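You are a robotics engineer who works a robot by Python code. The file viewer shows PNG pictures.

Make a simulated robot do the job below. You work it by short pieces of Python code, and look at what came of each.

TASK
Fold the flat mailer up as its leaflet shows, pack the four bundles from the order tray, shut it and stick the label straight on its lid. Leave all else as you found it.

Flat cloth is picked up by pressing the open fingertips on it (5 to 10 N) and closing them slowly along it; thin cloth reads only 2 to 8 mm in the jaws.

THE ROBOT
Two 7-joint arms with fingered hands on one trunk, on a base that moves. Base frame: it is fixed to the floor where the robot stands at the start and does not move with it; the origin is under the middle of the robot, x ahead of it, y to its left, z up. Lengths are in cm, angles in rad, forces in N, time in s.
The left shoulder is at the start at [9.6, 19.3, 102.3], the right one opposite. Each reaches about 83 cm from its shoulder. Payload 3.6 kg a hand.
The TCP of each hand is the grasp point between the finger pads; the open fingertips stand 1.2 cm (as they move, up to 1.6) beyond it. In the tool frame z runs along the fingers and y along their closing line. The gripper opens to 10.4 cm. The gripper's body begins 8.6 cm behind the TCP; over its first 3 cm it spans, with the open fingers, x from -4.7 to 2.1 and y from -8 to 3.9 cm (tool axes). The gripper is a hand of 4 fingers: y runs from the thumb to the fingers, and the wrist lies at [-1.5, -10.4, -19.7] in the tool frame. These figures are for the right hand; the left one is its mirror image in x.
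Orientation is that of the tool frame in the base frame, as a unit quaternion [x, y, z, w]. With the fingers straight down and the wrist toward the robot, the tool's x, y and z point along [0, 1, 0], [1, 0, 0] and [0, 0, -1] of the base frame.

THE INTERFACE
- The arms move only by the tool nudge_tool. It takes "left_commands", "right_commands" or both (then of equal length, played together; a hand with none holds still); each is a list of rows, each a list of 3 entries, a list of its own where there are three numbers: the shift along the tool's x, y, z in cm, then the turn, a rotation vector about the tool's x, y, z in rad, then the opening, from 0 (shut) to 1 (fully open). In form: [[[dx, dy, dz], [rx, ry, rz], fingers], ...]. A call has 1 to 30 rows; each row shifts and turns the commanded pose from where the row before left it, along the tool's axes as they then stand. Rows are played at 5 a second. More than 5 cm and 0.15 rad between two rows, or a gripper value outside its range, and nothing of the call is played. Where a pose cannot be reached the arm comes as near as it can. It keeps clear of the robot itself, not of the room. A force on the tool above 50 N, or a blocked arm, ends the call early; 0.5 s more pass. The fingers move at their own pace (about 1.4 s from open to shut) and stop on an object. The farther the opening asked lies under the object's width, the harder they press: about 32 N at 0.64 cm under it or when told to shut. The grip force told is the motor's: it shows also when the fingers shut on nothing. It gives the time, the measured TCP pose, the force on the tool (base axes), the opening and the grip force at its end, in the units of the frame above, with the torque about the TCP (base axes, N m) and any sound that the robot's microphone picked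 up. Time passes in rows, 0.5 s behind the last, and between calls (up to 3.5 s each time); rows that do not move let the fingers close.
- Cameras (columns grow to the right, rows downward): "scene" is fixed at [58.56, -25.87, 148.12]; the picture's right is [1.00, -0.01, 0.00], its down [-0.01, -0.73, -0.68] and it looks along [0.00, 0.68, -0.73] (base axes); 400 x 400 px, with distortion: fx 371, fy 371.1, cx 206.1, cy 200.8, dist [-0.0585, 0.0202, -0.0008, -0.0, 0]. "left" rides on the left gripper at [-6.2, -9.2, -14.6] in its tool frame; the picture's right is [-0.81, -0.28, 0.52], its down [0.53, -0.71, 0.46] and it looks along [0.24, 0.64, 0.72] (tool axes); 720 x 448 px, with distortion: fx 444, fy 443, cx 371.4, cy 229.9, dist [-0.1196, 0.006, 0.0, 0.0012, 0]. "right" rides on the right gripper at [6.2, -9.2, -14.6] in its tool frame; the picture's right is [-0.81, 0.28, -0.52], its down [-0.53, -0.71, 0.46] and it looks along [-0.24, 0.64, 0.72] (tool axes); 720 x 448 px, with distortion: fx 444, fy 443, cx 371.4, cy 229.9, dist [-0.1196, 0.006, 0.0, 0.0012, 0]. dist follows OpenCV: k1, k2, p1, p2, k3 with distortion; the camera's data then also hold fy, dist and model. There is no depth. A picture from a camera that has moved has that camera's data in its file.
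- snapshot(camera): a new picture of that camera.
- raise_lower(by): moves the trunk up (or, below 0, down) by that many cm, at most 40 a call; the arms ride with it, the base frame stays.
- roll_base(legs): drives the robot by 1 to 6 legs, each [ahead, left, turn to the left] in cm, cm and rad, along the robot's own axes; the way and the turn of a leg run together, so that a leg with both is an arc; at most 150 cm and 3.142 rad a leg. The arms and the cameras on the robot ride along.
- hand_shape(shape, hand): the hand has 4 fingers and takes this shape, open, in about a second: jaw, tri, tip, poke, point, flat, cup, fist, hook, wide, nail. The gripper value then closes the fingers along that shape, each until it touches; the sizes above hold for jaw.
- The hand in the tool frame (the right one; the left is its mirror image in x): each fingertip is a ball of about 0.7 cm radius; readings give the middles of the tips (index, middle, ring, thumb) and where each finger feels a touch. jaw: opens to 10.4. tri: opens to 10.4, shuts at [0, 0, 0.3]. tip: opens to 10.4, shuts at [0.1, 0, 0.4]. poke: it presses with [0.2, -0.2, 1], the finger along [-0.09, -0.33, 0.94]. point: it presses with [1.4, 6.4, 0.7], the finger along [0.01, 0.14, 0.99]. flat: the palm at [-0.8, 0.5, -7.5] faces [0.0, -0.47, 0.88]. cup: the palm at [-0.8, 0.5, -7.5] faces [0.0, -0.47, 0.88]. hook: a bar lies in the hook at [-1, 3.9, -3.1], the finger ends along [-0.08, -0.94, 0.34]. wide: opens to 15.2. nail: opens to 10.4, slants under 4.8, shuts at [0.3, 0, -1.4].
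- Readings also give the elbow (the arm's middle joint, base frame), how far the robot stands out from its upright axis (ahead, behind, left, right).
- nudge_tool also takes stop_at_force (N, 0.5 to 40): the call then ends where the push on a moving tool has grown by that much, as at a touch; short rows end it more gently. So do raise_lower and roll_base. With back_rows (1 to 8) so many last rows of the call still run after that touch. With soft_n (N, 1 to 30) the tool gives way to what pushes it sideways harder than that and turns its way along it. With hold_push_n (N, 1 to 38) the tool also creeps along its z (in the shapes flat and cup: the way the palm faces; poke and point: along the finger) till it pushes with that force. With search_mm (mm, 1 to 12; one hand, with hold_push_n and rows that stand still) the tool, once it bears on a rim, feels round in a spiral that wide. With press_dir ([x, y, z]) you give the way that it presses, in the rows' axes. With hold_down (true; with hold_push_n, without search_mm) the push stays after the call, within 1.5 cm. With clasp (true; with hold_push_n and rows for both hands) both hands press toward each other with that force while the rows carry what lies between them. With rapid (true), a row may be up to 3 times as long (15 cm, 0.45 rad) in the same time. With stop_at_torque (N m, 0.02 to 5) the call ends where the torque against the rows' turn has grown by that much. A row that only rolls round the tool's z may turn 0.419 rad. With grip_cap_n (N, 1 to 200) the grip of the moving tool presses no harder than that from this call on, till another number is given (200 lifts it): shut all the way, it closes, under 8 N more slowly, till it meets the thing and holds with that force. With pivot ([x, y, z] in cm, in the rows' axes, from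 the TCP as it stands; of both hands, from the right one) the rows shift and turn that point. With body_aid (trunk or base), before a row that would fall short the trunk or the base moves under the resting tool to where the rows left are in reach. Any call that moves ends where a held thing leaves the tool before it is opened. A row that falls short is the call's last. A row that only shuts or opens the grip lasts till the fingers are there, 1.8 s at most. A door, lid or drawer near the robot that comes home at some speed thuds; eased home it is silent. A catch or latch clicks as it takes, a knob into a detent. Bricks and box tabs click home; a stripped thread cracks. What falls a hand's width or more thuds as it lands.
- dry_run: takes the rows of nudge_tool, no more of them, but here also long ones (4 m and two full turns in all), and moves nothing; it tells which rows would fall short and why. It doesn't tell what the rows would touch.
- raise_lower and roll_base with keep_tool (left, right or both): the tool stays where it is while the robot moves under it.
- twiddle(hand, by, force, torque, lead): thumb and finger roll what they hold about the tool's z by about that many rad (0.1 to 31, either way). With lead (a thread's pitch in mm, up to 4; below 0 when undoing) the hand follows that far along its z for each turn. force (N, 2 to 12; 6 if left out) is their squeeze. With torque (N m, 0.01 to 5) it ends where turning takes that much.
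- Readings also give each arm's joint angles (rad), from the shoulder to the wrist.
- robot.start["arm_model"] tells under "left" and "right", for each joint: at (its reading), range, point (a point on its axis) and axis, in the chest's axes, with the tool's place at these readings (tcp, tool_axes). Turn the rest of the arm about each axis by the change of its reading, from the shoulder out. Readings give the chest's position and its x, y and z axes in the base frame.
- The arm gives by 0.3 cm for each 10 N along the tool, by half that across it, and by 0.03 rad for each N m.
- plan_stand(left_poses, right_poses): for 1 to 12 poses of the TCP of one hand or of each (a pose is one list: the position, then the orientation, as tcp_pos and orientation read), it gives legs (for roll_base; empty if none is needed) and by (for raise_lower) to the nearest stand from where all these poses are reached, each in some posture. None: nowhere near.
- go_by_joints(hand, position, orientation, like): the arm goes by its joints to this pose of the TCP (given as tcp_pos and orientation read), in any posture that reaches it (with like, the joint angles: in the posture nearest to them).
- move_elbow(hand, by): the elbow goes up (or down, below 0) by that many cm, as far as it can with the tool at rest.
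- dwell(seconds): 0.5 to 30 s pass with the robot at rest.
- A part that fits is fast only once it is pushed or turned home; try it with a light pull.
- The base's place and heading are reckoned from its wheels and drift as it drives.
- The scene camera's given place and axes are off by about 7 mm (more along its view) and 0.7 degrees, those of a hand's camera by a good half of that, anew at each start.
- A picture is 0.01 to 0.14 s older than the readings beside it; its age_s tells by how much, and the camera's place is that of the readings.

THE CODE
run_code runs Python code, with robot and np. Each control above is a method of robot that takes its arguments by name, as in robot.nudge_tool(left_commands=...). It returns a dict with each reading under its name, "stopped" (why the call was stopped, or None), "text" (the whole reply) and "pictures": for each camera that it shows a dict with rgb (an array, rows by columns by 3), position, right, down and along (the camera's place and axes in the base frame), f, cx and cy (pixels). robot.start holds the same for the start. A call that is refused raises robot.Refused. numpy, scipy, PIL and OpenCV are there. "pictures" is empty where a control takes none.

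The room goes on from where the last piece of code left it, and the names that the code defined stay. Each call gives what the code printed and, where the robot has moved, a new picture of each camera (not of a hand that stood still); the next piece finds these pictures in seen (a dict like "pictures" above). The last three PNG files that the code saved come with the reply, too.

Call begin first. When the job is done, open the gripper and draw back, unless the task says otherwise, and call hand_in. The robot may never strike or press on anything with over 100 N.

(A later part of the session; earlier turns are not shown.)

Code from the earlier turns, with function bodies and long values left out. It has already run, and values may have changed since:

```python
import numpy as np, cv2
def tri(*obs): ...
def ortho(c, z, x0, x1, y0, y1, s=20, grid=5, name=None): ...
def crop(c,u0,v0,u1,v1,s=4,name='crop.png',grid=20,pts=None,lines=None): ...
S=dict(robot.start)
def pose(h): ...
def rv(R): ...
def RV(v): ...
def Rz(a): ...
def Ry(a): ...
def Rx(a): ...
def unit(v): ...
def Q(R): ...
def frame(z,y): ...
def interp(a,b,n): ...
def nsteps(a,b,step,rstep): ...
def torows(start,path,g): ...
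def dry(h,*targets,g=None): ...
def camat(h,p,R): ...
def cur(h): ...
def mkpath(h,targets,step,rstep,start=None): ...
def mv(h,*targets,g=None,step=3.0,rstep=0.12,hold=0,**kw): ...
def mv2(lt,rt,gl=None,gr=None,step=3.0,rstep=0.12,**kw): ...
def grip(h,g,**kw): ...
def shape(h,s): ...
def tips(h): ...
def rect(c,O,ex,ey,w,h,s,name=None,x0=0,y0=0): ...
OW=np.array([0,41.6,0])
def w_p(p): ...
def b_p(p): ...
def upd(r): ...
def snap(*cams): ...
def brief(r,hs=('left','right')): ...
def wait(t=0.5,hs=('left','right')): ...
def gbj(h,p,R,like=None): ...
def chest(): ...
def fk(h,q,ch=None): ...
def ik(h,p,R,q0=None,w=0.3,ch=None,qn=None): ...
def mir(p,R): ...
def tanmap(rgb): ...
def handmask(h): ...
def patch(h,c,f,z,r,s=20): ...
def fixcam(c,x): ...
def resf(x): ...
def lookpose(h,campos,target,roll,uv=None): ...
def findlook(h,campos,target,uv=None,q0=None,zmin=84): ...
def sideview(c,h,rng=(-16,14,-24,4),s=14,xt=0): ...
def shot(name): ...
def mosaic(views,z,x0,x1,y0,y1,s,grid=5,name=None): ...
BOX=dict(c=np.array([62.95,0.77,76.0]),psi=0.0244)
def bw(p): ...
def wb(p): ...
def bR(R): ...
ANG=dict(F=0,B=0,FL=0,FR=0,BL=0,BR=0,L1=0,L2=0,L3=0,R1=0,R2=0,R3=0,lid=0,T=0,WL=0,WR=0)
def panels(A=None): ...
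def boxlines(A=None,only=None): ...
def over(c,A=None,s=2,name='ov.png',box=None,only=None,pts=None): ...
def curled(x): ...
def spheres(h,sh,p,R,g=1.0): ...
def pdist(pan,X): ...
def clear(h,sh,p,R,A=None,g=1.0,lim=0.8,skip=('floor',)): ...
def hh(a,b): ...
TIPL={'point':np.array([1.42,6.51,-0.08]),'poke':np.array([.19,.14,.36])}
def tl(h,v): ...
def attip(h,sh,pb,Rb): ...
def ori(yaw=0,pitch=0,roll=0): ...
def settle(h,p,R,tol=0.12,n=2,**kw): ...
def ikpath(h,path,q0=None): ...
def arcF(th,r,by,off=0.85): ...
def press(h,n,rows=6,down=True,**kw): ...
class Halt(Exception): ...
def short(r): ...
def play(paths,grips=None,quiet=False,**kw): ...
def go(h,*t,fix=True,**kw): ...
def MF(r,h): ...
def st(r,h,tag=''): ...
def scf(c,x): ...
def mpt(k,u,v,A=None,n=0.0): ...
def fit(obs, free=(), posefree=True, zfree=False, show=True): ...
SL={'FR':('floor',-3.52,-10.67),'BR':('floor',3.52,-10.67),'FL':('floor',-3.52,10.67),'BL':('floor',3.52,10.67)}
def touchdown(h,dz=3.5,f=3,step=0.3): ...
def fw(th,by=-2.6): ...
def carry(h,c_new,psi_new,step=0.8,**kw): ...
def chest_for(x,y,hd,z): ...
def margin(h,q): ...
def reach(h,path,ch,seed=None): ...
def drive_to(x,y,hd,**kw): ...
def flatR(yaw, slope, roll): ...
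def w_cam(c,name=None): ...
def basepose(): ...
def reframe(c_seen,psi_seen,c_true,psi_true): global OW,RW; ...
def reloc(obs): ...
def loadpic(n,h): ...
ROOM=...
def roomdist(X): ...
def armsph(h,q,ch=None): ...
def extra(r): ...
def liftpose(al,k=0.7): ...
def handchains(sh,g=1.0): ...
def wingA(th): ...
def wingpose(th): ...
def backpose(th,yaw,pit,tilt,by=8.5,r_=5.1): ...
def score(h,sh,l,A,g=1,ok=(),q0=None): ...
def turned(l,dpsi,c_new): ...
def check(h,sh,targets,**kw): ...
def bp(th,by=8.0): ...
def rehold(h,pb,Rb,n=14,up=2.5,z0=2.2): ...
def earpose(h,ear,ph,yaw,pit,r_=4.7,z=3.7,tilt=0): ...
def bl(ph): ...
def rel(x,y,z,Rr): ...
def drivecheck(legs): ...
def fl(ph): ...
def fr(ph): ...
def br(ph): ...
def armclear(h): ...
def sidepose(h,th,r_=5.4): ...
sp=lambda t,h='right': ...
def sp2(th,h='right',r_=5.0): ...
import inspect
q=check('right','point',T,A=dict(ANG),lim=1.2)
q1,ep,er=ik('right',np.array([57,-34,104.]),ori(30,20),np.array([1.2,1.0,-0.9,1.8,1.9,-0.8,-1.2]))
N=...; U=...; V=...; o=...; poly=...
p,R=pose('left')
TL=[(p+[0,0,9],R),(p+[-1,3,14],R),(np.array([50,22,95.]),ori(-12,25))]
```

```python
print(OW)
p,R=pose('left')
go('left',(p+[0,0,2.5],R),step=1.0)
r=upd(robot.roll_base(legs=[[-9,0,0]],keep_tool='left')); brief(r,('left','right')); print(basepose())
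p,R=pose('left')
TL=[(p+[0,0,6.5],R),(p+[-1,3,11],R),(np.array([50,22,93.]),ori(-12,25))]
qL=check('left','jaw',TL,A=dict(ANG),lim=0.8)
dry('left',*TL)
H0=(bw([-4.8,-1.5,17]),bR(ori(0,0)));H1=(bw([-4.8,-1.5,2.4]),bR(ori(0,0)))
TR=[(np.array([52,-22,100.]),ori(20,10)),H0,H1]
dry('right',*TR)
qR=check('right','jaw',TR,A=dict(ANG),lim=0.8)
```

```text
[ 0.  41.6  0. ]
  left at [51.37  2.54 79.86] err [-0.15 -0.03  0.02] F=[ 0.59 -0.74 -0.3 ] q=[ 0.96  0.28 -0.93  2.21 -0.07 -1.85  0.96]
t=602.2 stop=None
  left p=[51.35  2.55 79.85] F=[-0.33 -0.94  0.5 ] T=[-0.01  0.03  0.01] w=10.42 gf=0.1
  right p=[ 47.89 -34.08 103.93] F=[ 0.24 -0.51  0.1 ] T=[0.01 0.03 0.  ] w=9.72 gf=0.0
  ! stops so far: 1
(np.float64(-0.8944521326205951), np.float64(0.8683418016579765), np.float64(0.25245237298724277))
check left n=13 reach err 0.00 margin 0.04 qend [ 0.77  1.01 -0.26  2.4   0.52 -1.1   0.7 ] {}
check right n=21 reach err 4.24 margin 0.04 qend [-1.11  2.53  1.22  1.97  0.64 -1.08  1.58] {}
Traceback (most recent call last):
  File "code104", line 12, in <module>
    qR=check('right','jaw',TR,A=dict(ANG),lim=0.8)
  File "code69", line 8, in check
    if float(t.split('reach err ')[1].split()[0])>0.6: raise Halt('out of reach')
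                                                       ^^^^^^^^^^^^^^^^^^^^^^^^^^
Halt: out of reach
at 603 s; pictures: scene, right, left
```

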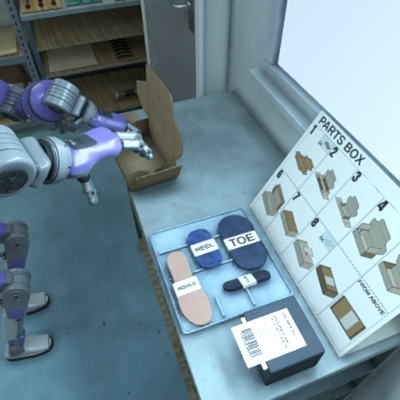

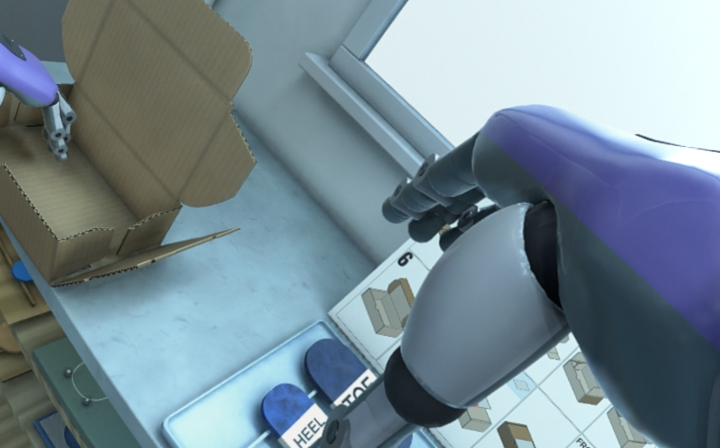

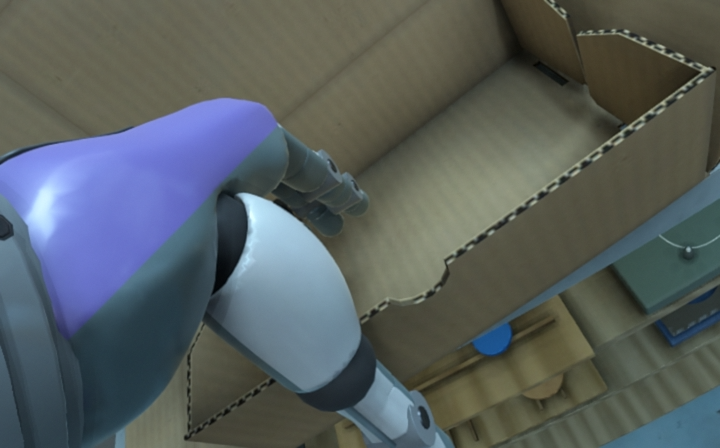

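```python
go('left',*TL,stop_at_force=8)
q0=np.array(S['right_joint angles'])
P=np.array([50,-30,97.]);Rr=ori(25,10)
q1,ep,er=ik('right',P,Rr,np.array([1.2,1.0,-0.7,1.8,1.6,-0.8,-0.2])); print(q0,q1.round(2),ep,er)
for t in np.linspace(0,1,7):
    o=fk('right',q0+(q1-q0)*t); print(np.round(o[0],1))
try: check('right','jaw',[H0,H1],A=dict(ANG),start=(P,Rr),q0=q1)
except Halt as ex: print(ex)
```

```text
left at [50.02 22.06 93.09] err [0.02 0.06 0.09] F=[0.01 0.63 0.9 ] q=[ 0.73  0.89 -0.16  2.4   0.53 -1.17  0.57]
[-1.18  1.45  1.92  1.98  1.92 -0.78 -0.3 ] [ 1.27  1.47 -0.6   2.04  1.48 -0.9   0.12] 0.0028672837099553974 0.00010688135103132465
[ 47.9 -34.  103.9]
[ 47.8 -34.1 102.2]
[ 48.  -33.4 100.5]
[ 48.5 -32.3  99.2]
[ 49.  -31.1  98.2]
[ 49.5 -30.3  97.4]
[ 50. -30.  97.]
check right n=18 reach err 0.00 margin 0.25 qend [ 1.41  0.48 -1.18  1.88  0.41 -1.45  1.08] {}
at 618 s; pictures: scene, left
```

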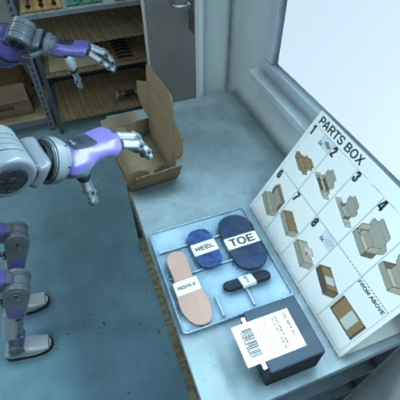

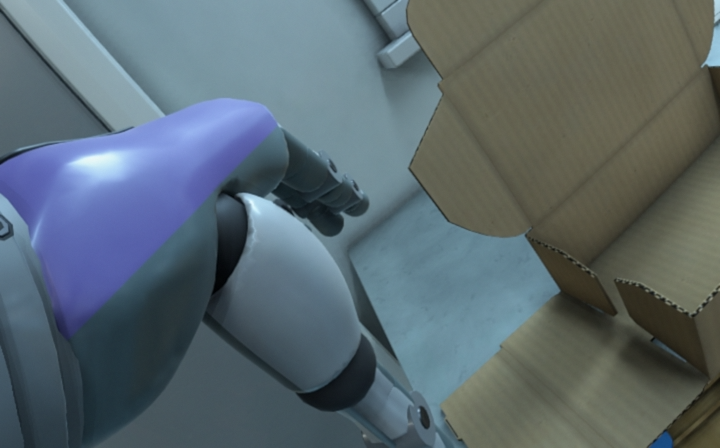

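```python
gbj('right',P,Rr,like=list(q1))
print(S['right_joint angles'])
a,b,s=snap('left','right','scene')
over(a,dict(ANG),s=2,name='a.png');over(b,dict(ANG),s=2,name='b.png')
```

```text
t=624.9 stop=None
  right p=[ 49.99 -29.94  96.96] F=[0.64 0.62 0.3 ] T=[-0.01 -0.03  0.  ] w=9.72 gf=0.1
  ! stops so far: 1
[1.185, 1.454, -0.511, 2.037, 1.461, -0.92, 0.115]
[1.185, 1.454, -0.511, 2.037, 1.461, -0.92, 0.115]
at 625 s; pictures: scene, right, a.png, b.png
```

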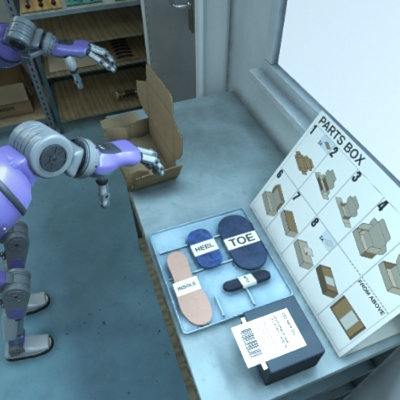

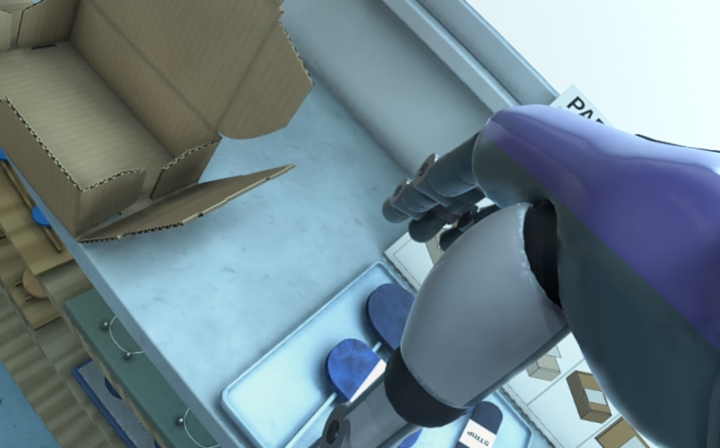

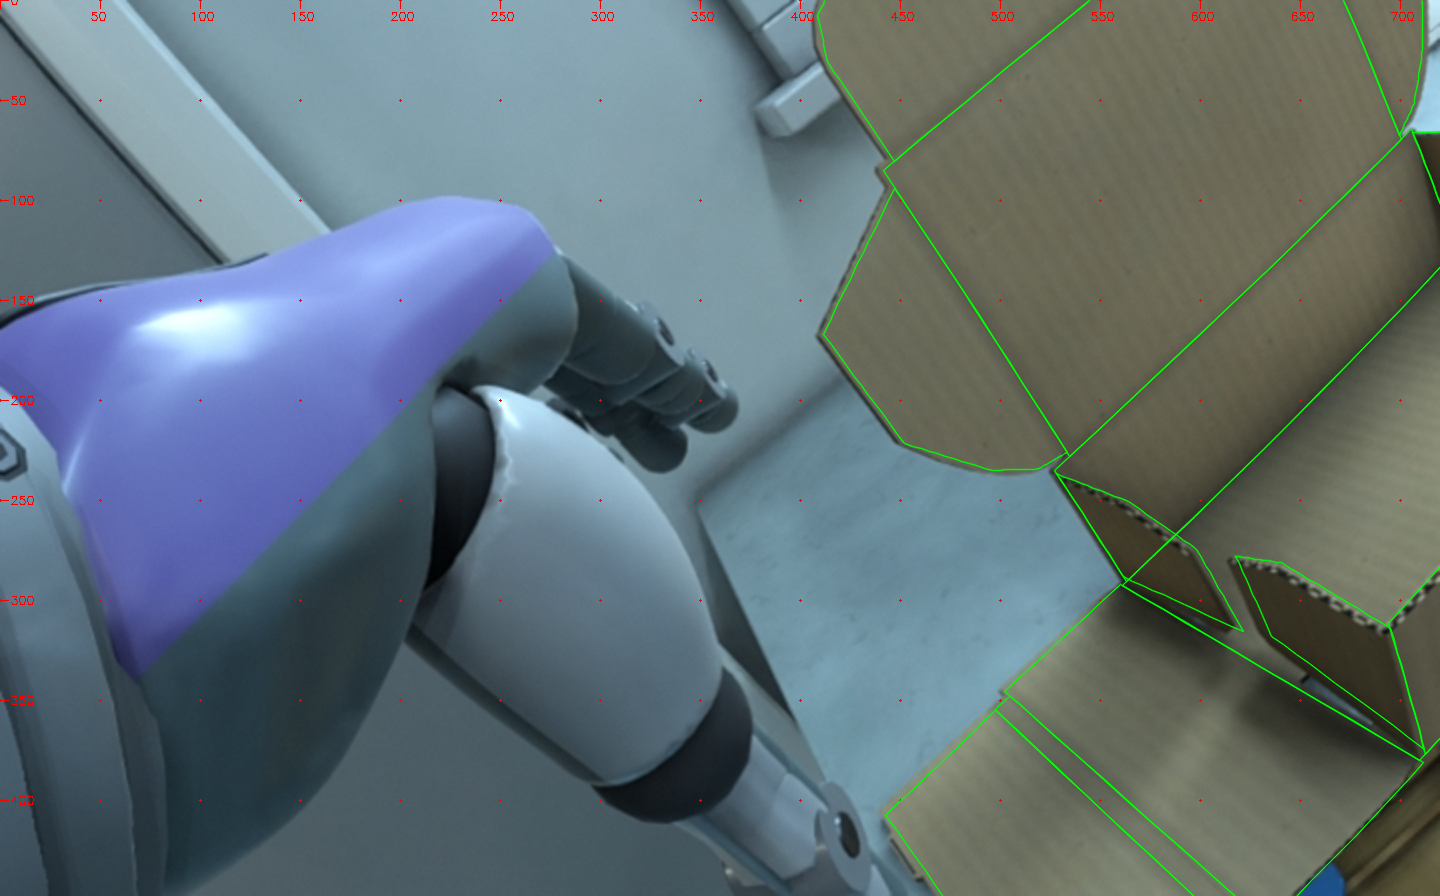

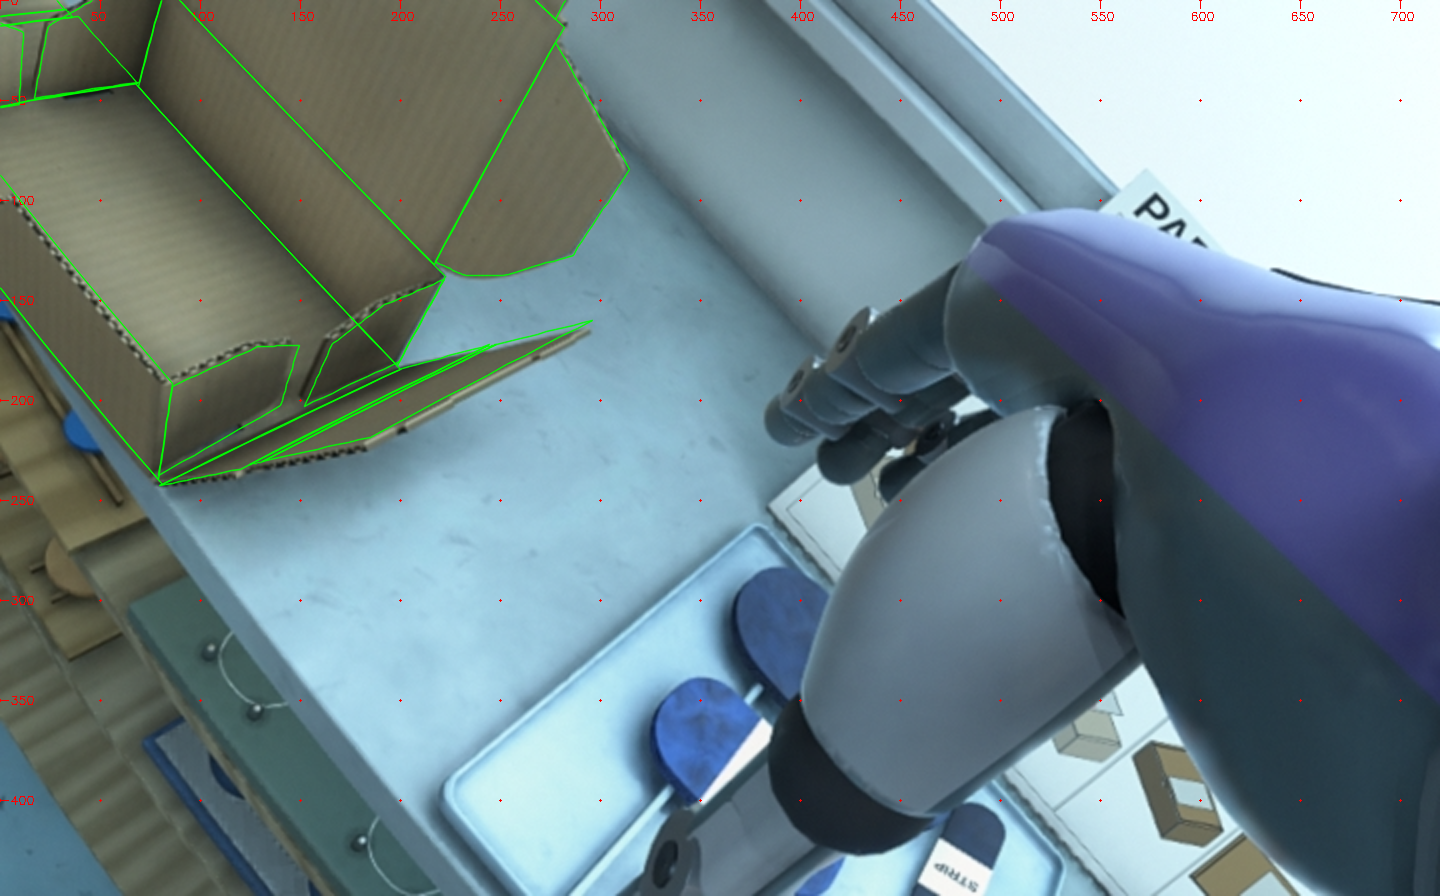

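```python
ANG['R1']=56.5
go('right',H0,g=1.0,stop_at_force=8)
go('right',H1,step=1.5,stop_at_force=6)
touchdown('right',1.5); press('right',14,rows=8); print(wb(tips('right')))
shape('left','point')
def spL(th,r_=4.7):
    o,U,V,N,_=panels({'L1':th})['L1']; v=np.interp(th,[0,12,22,35,45,70],[-6.05,-6.05,-5.8,-4.9,-4.6,-3.0]); r_=np.interp(th,[35,45],[4.7,5.0])
    yaw=np.interp(th,[0,20,45,75],[12,18,38,55]); pit=np.interp(th,[0,20,45,90],[42,40,28,18])
    return attip('left','point',o+r_*U+v*V-N*0.9,ori(-yaw,pit))
B0=spL(0)
pre=[(np.array([42,22,84.]),ori(-8,30)),(B0[0]+[-4.5,0,3],B0[1]),(B0[0]+[-4.5,0,-1],B0[1]),(B0[0]+[0,0,-1],B0[1])]
q=check('left','point',pre+[B0],A=dict(ANG),lim=1.2)
for t in (0,8,16,25,35,45,60,75,90):
    A=dict(ANG);A['L1']=t; l=spL(t)
    print(t,end=' '); q=check('left','point',[l],A=A,start=l,q0=q,lim=1.5); print('   hh',hh(('left','point',*l),('right','jaw',*pose('right'))))
```

```text
right at [52.18 -1.47 93.09] err [-0.03  0.09  0.04] F=[-0.75  0.58 -0.7 ] q=[ 1.62  0.43 -0.99  1.99  0.65 -1.77  1.03]
  right at [52.17 -1.5  78.53] err [-0.04  0.06  0.08] F=[0.2  0.57 0.1 ] q=[ 1.37  0.47 -1.14  1.88  0.39 -1.46  1.05]
  !! ["stopped in row 5 (right hand): the force on the tool changed by as much as was asked; the commanded pose now lies on the row's line, as far along as the tool got"]
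touchdown tip [ 1.05 -0.94  1.23] F [-0.26 -0.44  1.2 ] touch [None, [-0.99, 6.17, 1.25], None, None] | stopped in row 5 (right hand): the force on the tool changed by as much as was asked; the commanded pose now lies on the row's line, as far along as the tool got 
t=650.3 stop=None
  right p=[52.28 -1.53 77.27] F=[-4.12 -0.56 15.3 ] T=[-0.01 -0.89 -0.04] w=9.72 gf=0.0
  ! left_mean force: [-0.02, -0.03, -0.03]
  ! right_mean force: [-2.7, -0.53, 11.29]
  ! right_touch: [-, [-0.94, 6.11, 1.13], -, -]
  ! stops so far: 1
[[  1.08  -0.91   1.19]
 [  1.04  -2.6    0.97]
 [  1.24  -4.2    1.36]
 [-10.7   -1.5    0.8 ]]
left point None [[-1.32, 5.95, 0.22], [1.05, -0.69, -5.5], [2.47, -0.94, -6.03], [-1.89, 3.43, -2.62]]
check left n=15 reach err 1.38 margin 0.04 qend [ 0.08  0.2  -0.13  1.98 -0.6  -0.14  0.73] {'L1:index': (-0.5, 14)}
Traceback (most recent call last):
  File "code107", line 12, in <module>
    q=check('left','point',pre+[B0],A=dict(ANG),lim=1.2)
  File "code69", line 8, in check
    if float(t.split('reach err ')[1].split()[0])>0.6: raise Halt('out of reach')
                                                       ^^^^^^^^^^^^^^^^^^^^^^^^^^
Halt: out of reach
at 652 s; pictures: scene, right, left
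```

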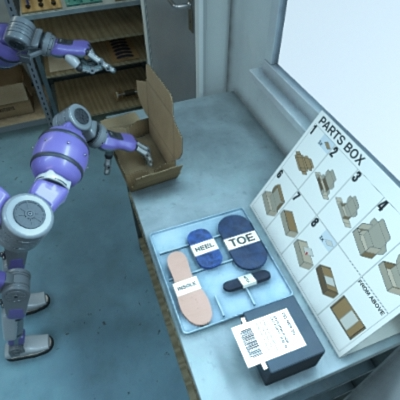

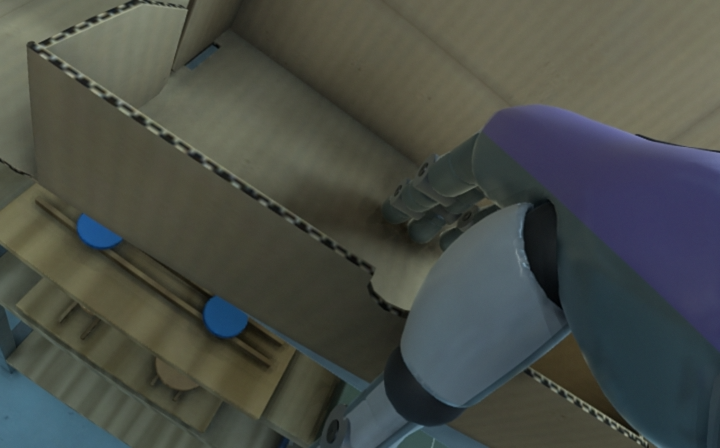

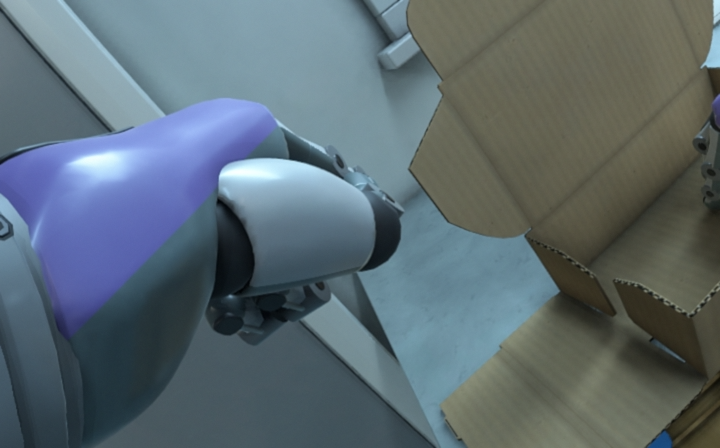

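```python
pre=[(np.array([48,36,90.]),ori(-15,20)),(np.array([45,38,78.]),ori(-15,30)),(np.array([40,32,72.]),ori(-12,40)),(B0[0]+[-4.5,0,-1],B0[1]),(B0[0]+[0,0,-1],B0[1])]
q=check('left','point',pre+[B0],A=dict(ANG),lim=1.2)
dry('left',*pre,B0)
for t in (0,8,16,25,35,45,60,75,90):
    A=dict(ANG);A['L1']=t; l=spL(t)
    print(t,end=' '); q=check('left','point',[l],A=A,start=l,q0=q,lim=1.5); print('   hh',hh(('left','point',*l),('right','jaw',*pose('right'))))
print(ROOM)
```

```text
check left n=25 reach err 0.00 margin 0.14 qend [ 0.08 -0.16  0.14  1.98  1.1  -0.31 -1.21] {'L1:index': (-0.5, 24)}
0 check left n=1 reach err 0.00 margin 0.25 qend [ 0.08 -0.16  0.14  1.98  1.1  -0.31 -1.21] {'L1:index': (-0.5, 0)}
   hh (16.2, 'index', 'cam')
8 check left n=1 reach err 0.00 margin 0.25 qend [ 0.09 -0.15  0.17  2.01  1.05 -0.4  -1.16] {'L1:index': (-0.5, 0)}
   hh (16.0, 'index', 'cam')
16 check left n=1 reach err 0.00 margin 0.26 qend [ 0.11 -0.14  0.2   2.03  1.02 -0.48 -1.1 ] {'L1:index': (-0.6, 0), 'L2:index': (0.4, 0)}
   hh (15.7, 'index', 'cam')
25 check left n=1 reach err 0.00 margin 0.31 qend [ 0.15 -0.09  0.23  2.07  0.95 -0.64 -1.  ] {'L1:index': (-0.6, 0), 'L2:index': (-0.1, 0), 'L3:index': (0.6, 0)}
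   hh (15.4, 'index', 'cam')
35 check left n=1 reach err 0.00 margin 0.42 qend [ 0.25  0.02  0.25  2.08  0.92 -0.85 -0.87] {'L1:index': (-0.7, 0), 'L2:index': (-0.8, 0), 'L3:index': (-0.4, 0)}
   hh (15.3, 'index', 'cam')
45 check left n=1 reach err 0.00 margin 0.45 qend [ 0.35  0.14  0.25  2.06  0.95 -1.03 -0.8 ] {'L1:index': (-0.3, 0), 'L2:index': (-0.6, 0), 'L3:index': (-0.7, 0)}
   hh (15.1, 'index', 'cam')
60 check left n=1 reach err 0.00 margin 0.53 qend [ 0.48  0.25  0.21  1.99  1.03 -1.17 -0.79] {'L1:index': (0.0, 0), 'L2:index': (0.0, 0), 'L3:index': (0.1, 0)}
   hh (14.3, 'index', 'index')
75 check left n=1 reach err 0.00 margin 0.62 qend [ 0.62  0.32  0.15  1.89  1.09 -1.3  -0.82] {'L1:index': (0.1, 0), 'L2:index': (0.4, 0), 'L3:index': (0.6, 0)}
   hh (13.0, 'index', 'index')
90 check left n=1 reach err 0.00 margin 0.59 qend [ 0.66  0.32  0.1   1.93  1.01 -1.34 -0.73] {'L1:index': (0.1, 0)}
   hh (11.7, 'index', 'index')
{'table': ([51.4, -80, 0], [99, 27.2, 76]), 'wall': ([97.5, -200, 0], [120, 200, 250]), 'sill': ([91.5, -200, 88], [99, 19, 97]), 'door': ([85.3, 31, 0], [120, 200, 250]), 'handle': ([80, 42.5, 97.5], [88, 58, 105.5]), 'tray': ([52, -60, 76], [78, -27, 80.5]), 'disp': ([62, -75, 76], [81, -59, 85.5])}
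at 652 s; pictures: scene
```

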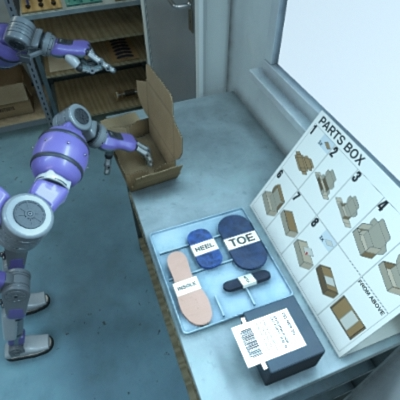

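```python
go('left',*pre[:-1],stop_at_force=8)
go('left',pre[-1],step=1.0,stop_at_force=4)
print(wb(tips('left'))[0], tips('left')[0])
a,b,s=snap('left','right','scene')
over(a,dict(ANG),s=2,name='a.png')
```

```text
left at [39.89 17.49 69.89] err [ 0.   -0.02  0.16] F=[-0.47  0.17 -0.4 ] q=[-0.07  0.07 -0.03  2.02  1.02 -0.04 -0.99]
  left at [44.21 17.67 69.67] err [-0.18  0.16 -0.06] F=[-0.41  0.35 -0.5 ] q=[ 0.07 -0.02  0.04  1.93  1.03 -0.17 -1.06]
[-6.35 16.26 -2.62] [48.68 15.91 73.43]
at 678 s; pictures: scene, left, a.png
```

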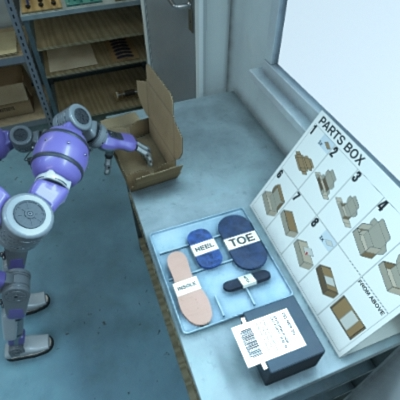

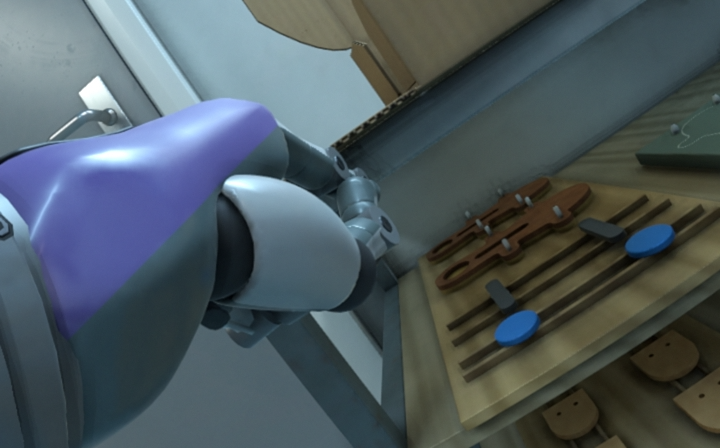

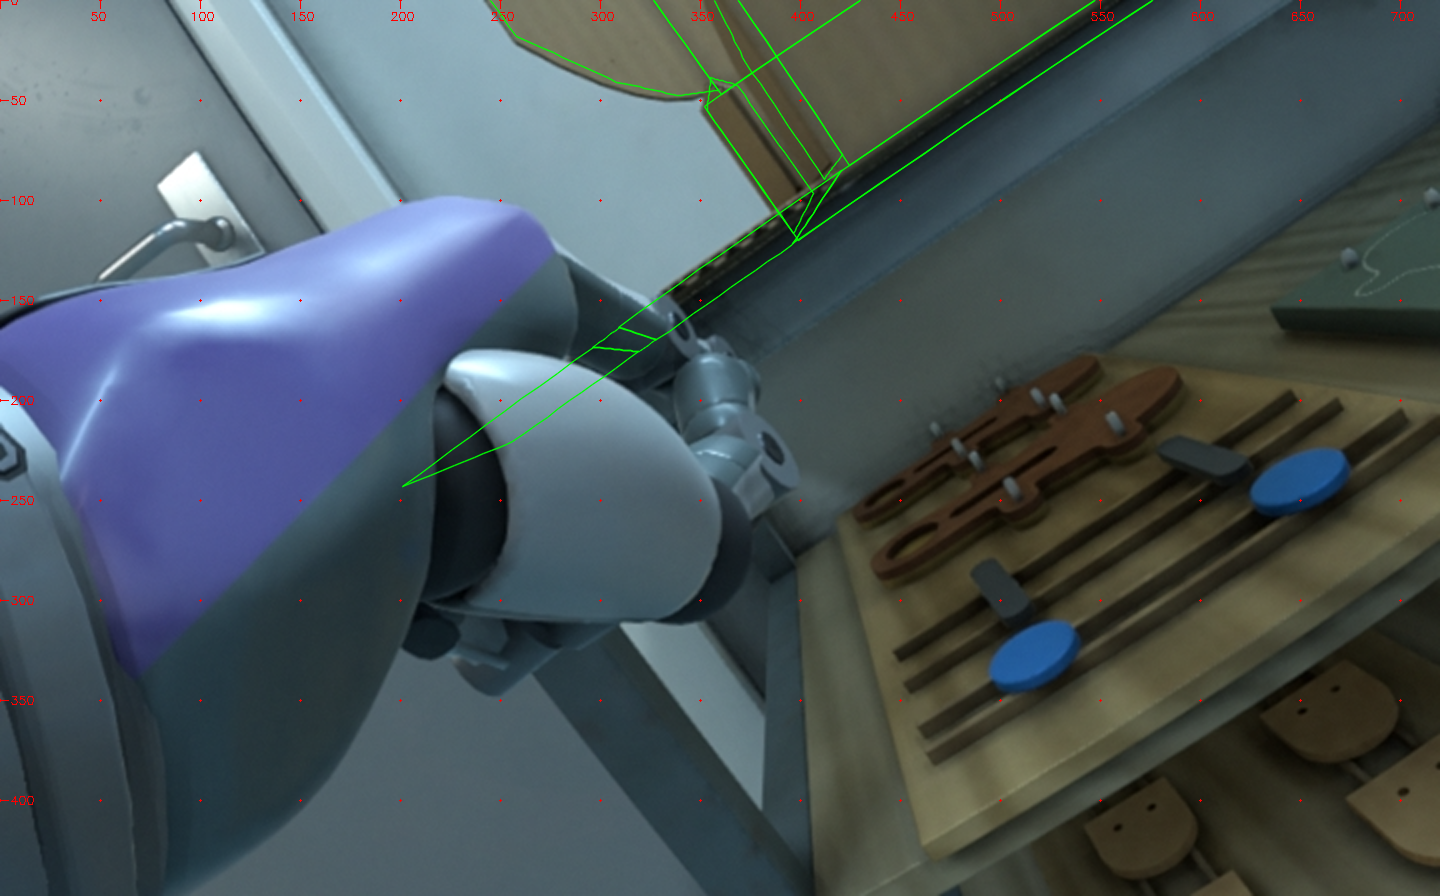

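```python
p,R=pose('left'); TV=R.T@(tips('left')[0]-p); print(TV, TIPL)
def spL(th,r_=4.7):
    o,U,V,N,_=panels({'L1':th})['L1']; v=np.interp(th,[0,12,22,35,45,70],[-6.05,-6.05,-5.8,-4.9,-4.6,-3.0]); r_=np.interp(th,[35,45],[4.7,5.0])
    yaw=np.interp(th,[0,20,45,75],[12,18,38,55]); pit=np.interp(th,[0,20,45,90],[42,40,28,18])
    Rw=bR(ori(-yaw,pit)); return bw(o+r_*U+v*V-N*0.9)-Rw@TV,Rw
for t in (0,10,20,30):
    r=mv('left',spL(t),step=0.7,stop_at_force=8,quiet=True); st(r,'left',str(t))
    if r['stopped']: break
a,b,s=snap('left','right','scene')
A=dict(ANG);A['L1']=35
over(a,A,s=2,name='a.png');over(b,A,s=2,name='b.png')
```

```text
[-1.32  5.95  0.29] {'point': array([ 1.42,  6.51, -0.08]), 'poke': array([0.19, 0.14, 0.36])}
0 tip [-6.05 15.72 -0.92] F [ 0.22 -0.29 -1.1 ] touch [[-1.28, 5.96, -0.93], None, None, None] | None []
10 tip [-6.3  16.15  0.32] F [ 0.01  0.63 -1.8 ] touch [[-1.37, 6.79, -0.46], None, None, None] | None []
20 tip [-5.88 16.2   0.85] F [-2.12 -0.31 -3.5 ] touch [[-1.21, 6.66, -0.26], None, None, None] | None []
30 tip [-5.1  15.47  2.09] F [-2.73  1.28 -2.9 ] touch [[-1.93, 6.93, -0.01], None, None, None] | None []
at 684 s; pictures: scene, right, left, a.png, b.png
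```

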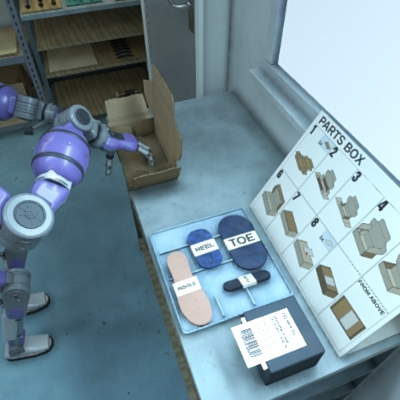

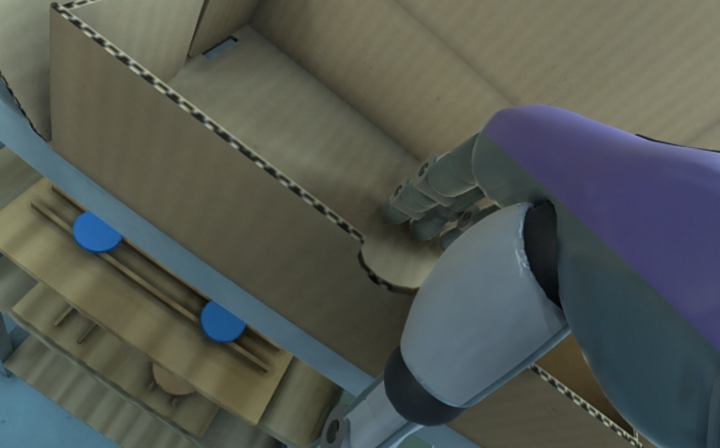

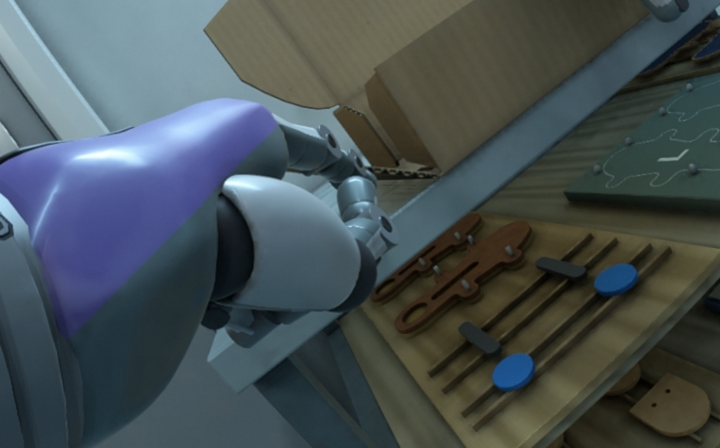

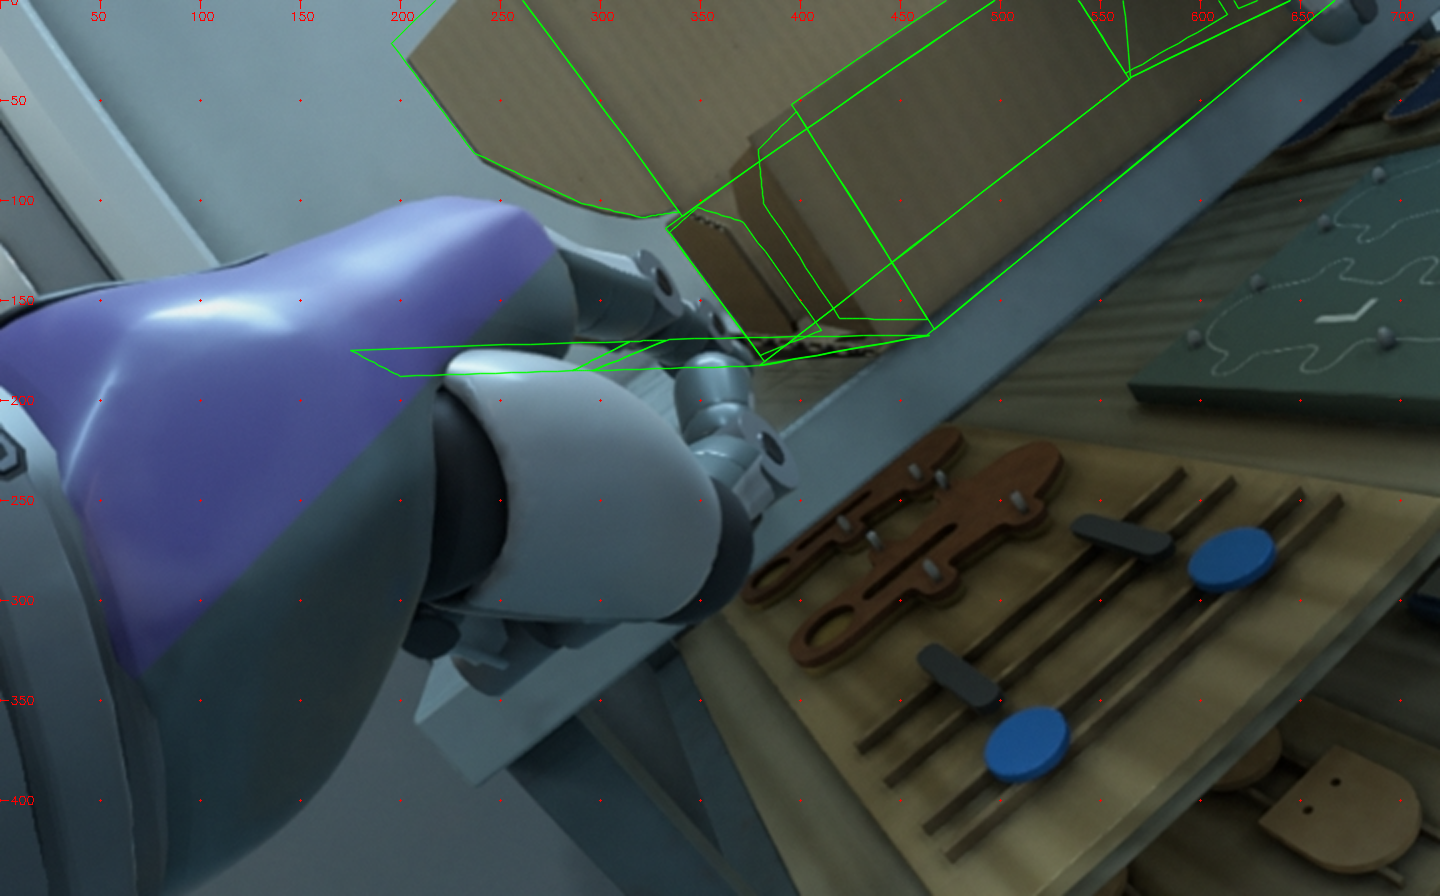

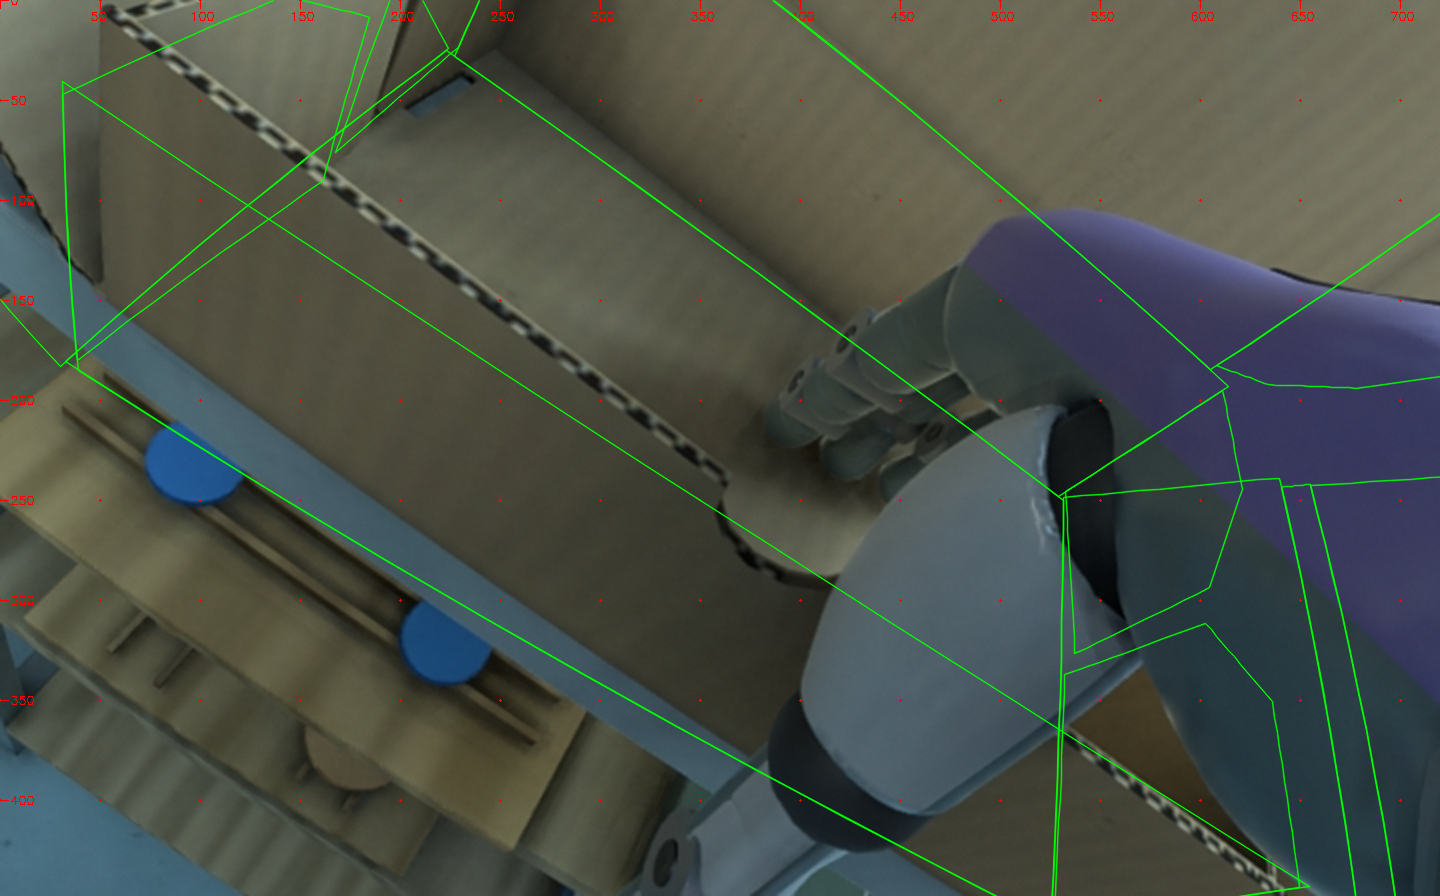

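```python
P_=panels(ANG)
for k in P_: print(k,[np.round(x,2) for x in P_[k][:4]],np.round(P_[k][4],2).tolist())
print(SL)
obs=[(b,('floor',3.52,10.67,0.15),(220,47.5)),(b,('floor',-6.7,11.2),(50,140)),(a,('floor',-6.7,11.2),(440,175))]
vF=11.1*np.sign(P_['F'][2][1])
obs+=[(b,('F',6.3,vF),(53,2)),(a,('F',6.3,vF),(376,69))]
fit(obs,free=['F'])
print(BOX)
A=dict(ANG);A['L1']=28
over(a,A,s=2,name='a.png');over(b,A,s=2,name='b.png');over(s,A,s=6,box=(90,60,290,240),name='s.png')
```

```text
floor [array([0., 0., 0.]), array([1., 0., 0.]), array([0., 1., 0.]), array([0., 0., 1.])] [[-6.65, -11.25], [6.65, -11.25], [6.65, 11.25], [-6.65, 11.25]]
F [array([-6.65,  0.  ,  0.  ]), array([-0.06,  0.  ,  1.  ]), array([0., 1., 0.]), array([1.  , 0.  , 0.06])] [[0.0, -11.0], [6.3, -11.0], [6.3, 11.0], [0.0, 11.0]]
B [array([6.65, 0.  , 0.  ]), array([0.04, 0.  , 1.  ]), array([0., 1., 0.]), array([-1.  ,  0.  ,  0.04])] [[0.0, -11.0], [6.3, -11.0], [6.3, 11.0], [0.0, 11.0]]
FL [array([-6.65, 11.  ,  0.  ]), array([ 0.99, -0.1 ,  0.06]), array([-0.06,  0.  ,  1.  ]), array([-0.1 , -0.99, -0.01])] [[0.0, 0.3], [6.2, 0.3], [6.2, 4.5], [3.8, 5.9], [0.0, 6.1]]
FR [array([ -6.65, -11.  ,   0.  ]), array([1.  , 0.05, 0.06]), array([-0.06,  0.  ,  1.  ]), array([-0.05,  1.  , -0.  ])] [[0.0, 0.3], [6.2, 0.3], [6.2, 4.5], [3.8, 5.9], [0.0, 6.1]]
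BL [array([ 6.65, 11.  ,  0.  ]), array([-1.  , -0.05,  0.04]), array([0.04, 0.  , 1.  ]), array([ 0.05, -1.  , -0.  ])] [[0.0, 0.3], [6.2, 0.3], [6.2, 4.5], [3.8, 5.9], [0.0, 6.1]]
BR [array([  6.65, -11.  ,   0.  ]), array([-1.  , -0.02,  0.04]), array([0.04, 0.  , 1.  ]), array([-0.02,  1.  ,  0.  ])] [[0.0, 0.3], [6.2, 0.3], [6.2, 4.5], [3.8, 5.9], [0.0, 6.1]]
L1 [array([ 0.  , 11.25,  0.  ]), array([ 0.,  1., -0.]), array([1., 0., 0.]), array([0., 0., 1.])] [[0.0, -6.78], [6.4, -6.78], [6.4, 6.78], [0.0, 6.78]]
L2 [array([ 0.  , 17.65, -0.01]), array([ 0.,  1., -0.]), array([1., 0., 0.]), array([0., 0., 1.])] [[0.0, -6.4], [0.8, -6.4], [0.8, 6.4], [0.0, 6.4]]
L3 [array([ 0.  , 18.45, -0.01]), array([ 0.,  1., -0.]), array([1., 0., 0.]), array([0., 0., 1.])] [[0.0, -6.35], [5.95, -6.1], [5.95, 6.1], [0.0, 6.35]]
R1 [array([  0.  , -11.25,   0.  ]), array([ 0.  , -0.55,  0.83]), array([1., 0., 0.]), array([0.  , 0.83, 0.55])] [[0.0, -6.78], [6.4, -6.78], [6.4, 6.78], [0.0, 6.78]]
R2 [array([  0.  , -14.78,   5.34]), array([ 0.  , -0.55,  0.83]), array([1., 0., 0.]), array([0.  , 0.83, 0.55])] [[0.0, -6.4], [0.8, -6.4], [0.8, 6.4], [0.0, 6.4]]
R3 [array([  0.  , -15.22,   6.  ]), array([ 0.  , -0.55,  0.83]), array([1., 0., 0.]), array([0.  , 0.83, 0.55])] [[0.0, -6.35], [5.95, -6.1], [5.95, 6.1], [0.0, 6.35]]
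lid [array([6.93, 0.  , 6.29]), array([0.03, 0.  , 1.  ]), array([0., 1., 0.]), array([-1.  ,  0.  ,  0.03])] [[0.0, -10.2], [12.9, -10.2], [12.9, 10.2], [0.0, 10.2]]
T [array([ 7.31,  0.  , 19.19]), array([0.03, 0.  , 1.  ]), array([0., 1., 0.]), array([-1.  ,  0.  ,  0.03])] [[0.0, -9.7], [3.8, -9.7], [5.1, -9.1], [5.7, -7.8], [5.7, 7.8], [5.1, 9.1], [3.8, 9.7], [0.0, 9.7]]
WL [array([ 6.93, 10.2 ,  6.29]), array([-0.29,  0.96,  0.01]), array([0.03, 0.  , 1.  ]), array([-0.96, -0.29,  0.03])] [[0.0, 0.2], [1.5, 0.8], [3.2, 2.4], [5.4, 5.8], [5.4, 10.5], [0.0, 12.2]]
WR [array([  6.93, -10.2 ,   6.29]), array([ 0., -1.,  0.]), array([0.03, 0.  , 1.  ]), array([-1.  ,  0.  ,  0.03])] [[0.0, 0.2], [1.5, 0.8], [3.2, 2.4], [5.4, 5.8], [5.4, 10.5], [0.0, 12.2]]
{'FR': ('floor', -3.52, -10.67), 'BR': ('floor', 3.52, -10.67), 'FL': ('floor', -3.52, 10.67), 'BL': ('floor', 3.52, 10.67)}
fit c [57.48  0.61 76.05] psi 2.00 deg {'F': np.float64(85.8)} res [ 1.3 -3.5  0.6  5.7  1.8  0.5 -0.6 -0.7 -1.6  0.1]
{'c': array([57.48,  0.61, 76.05]), 'psi': np.float64(0.034984656643611514)}
at 684 s; pictures: a.png, b.png, s.png
```

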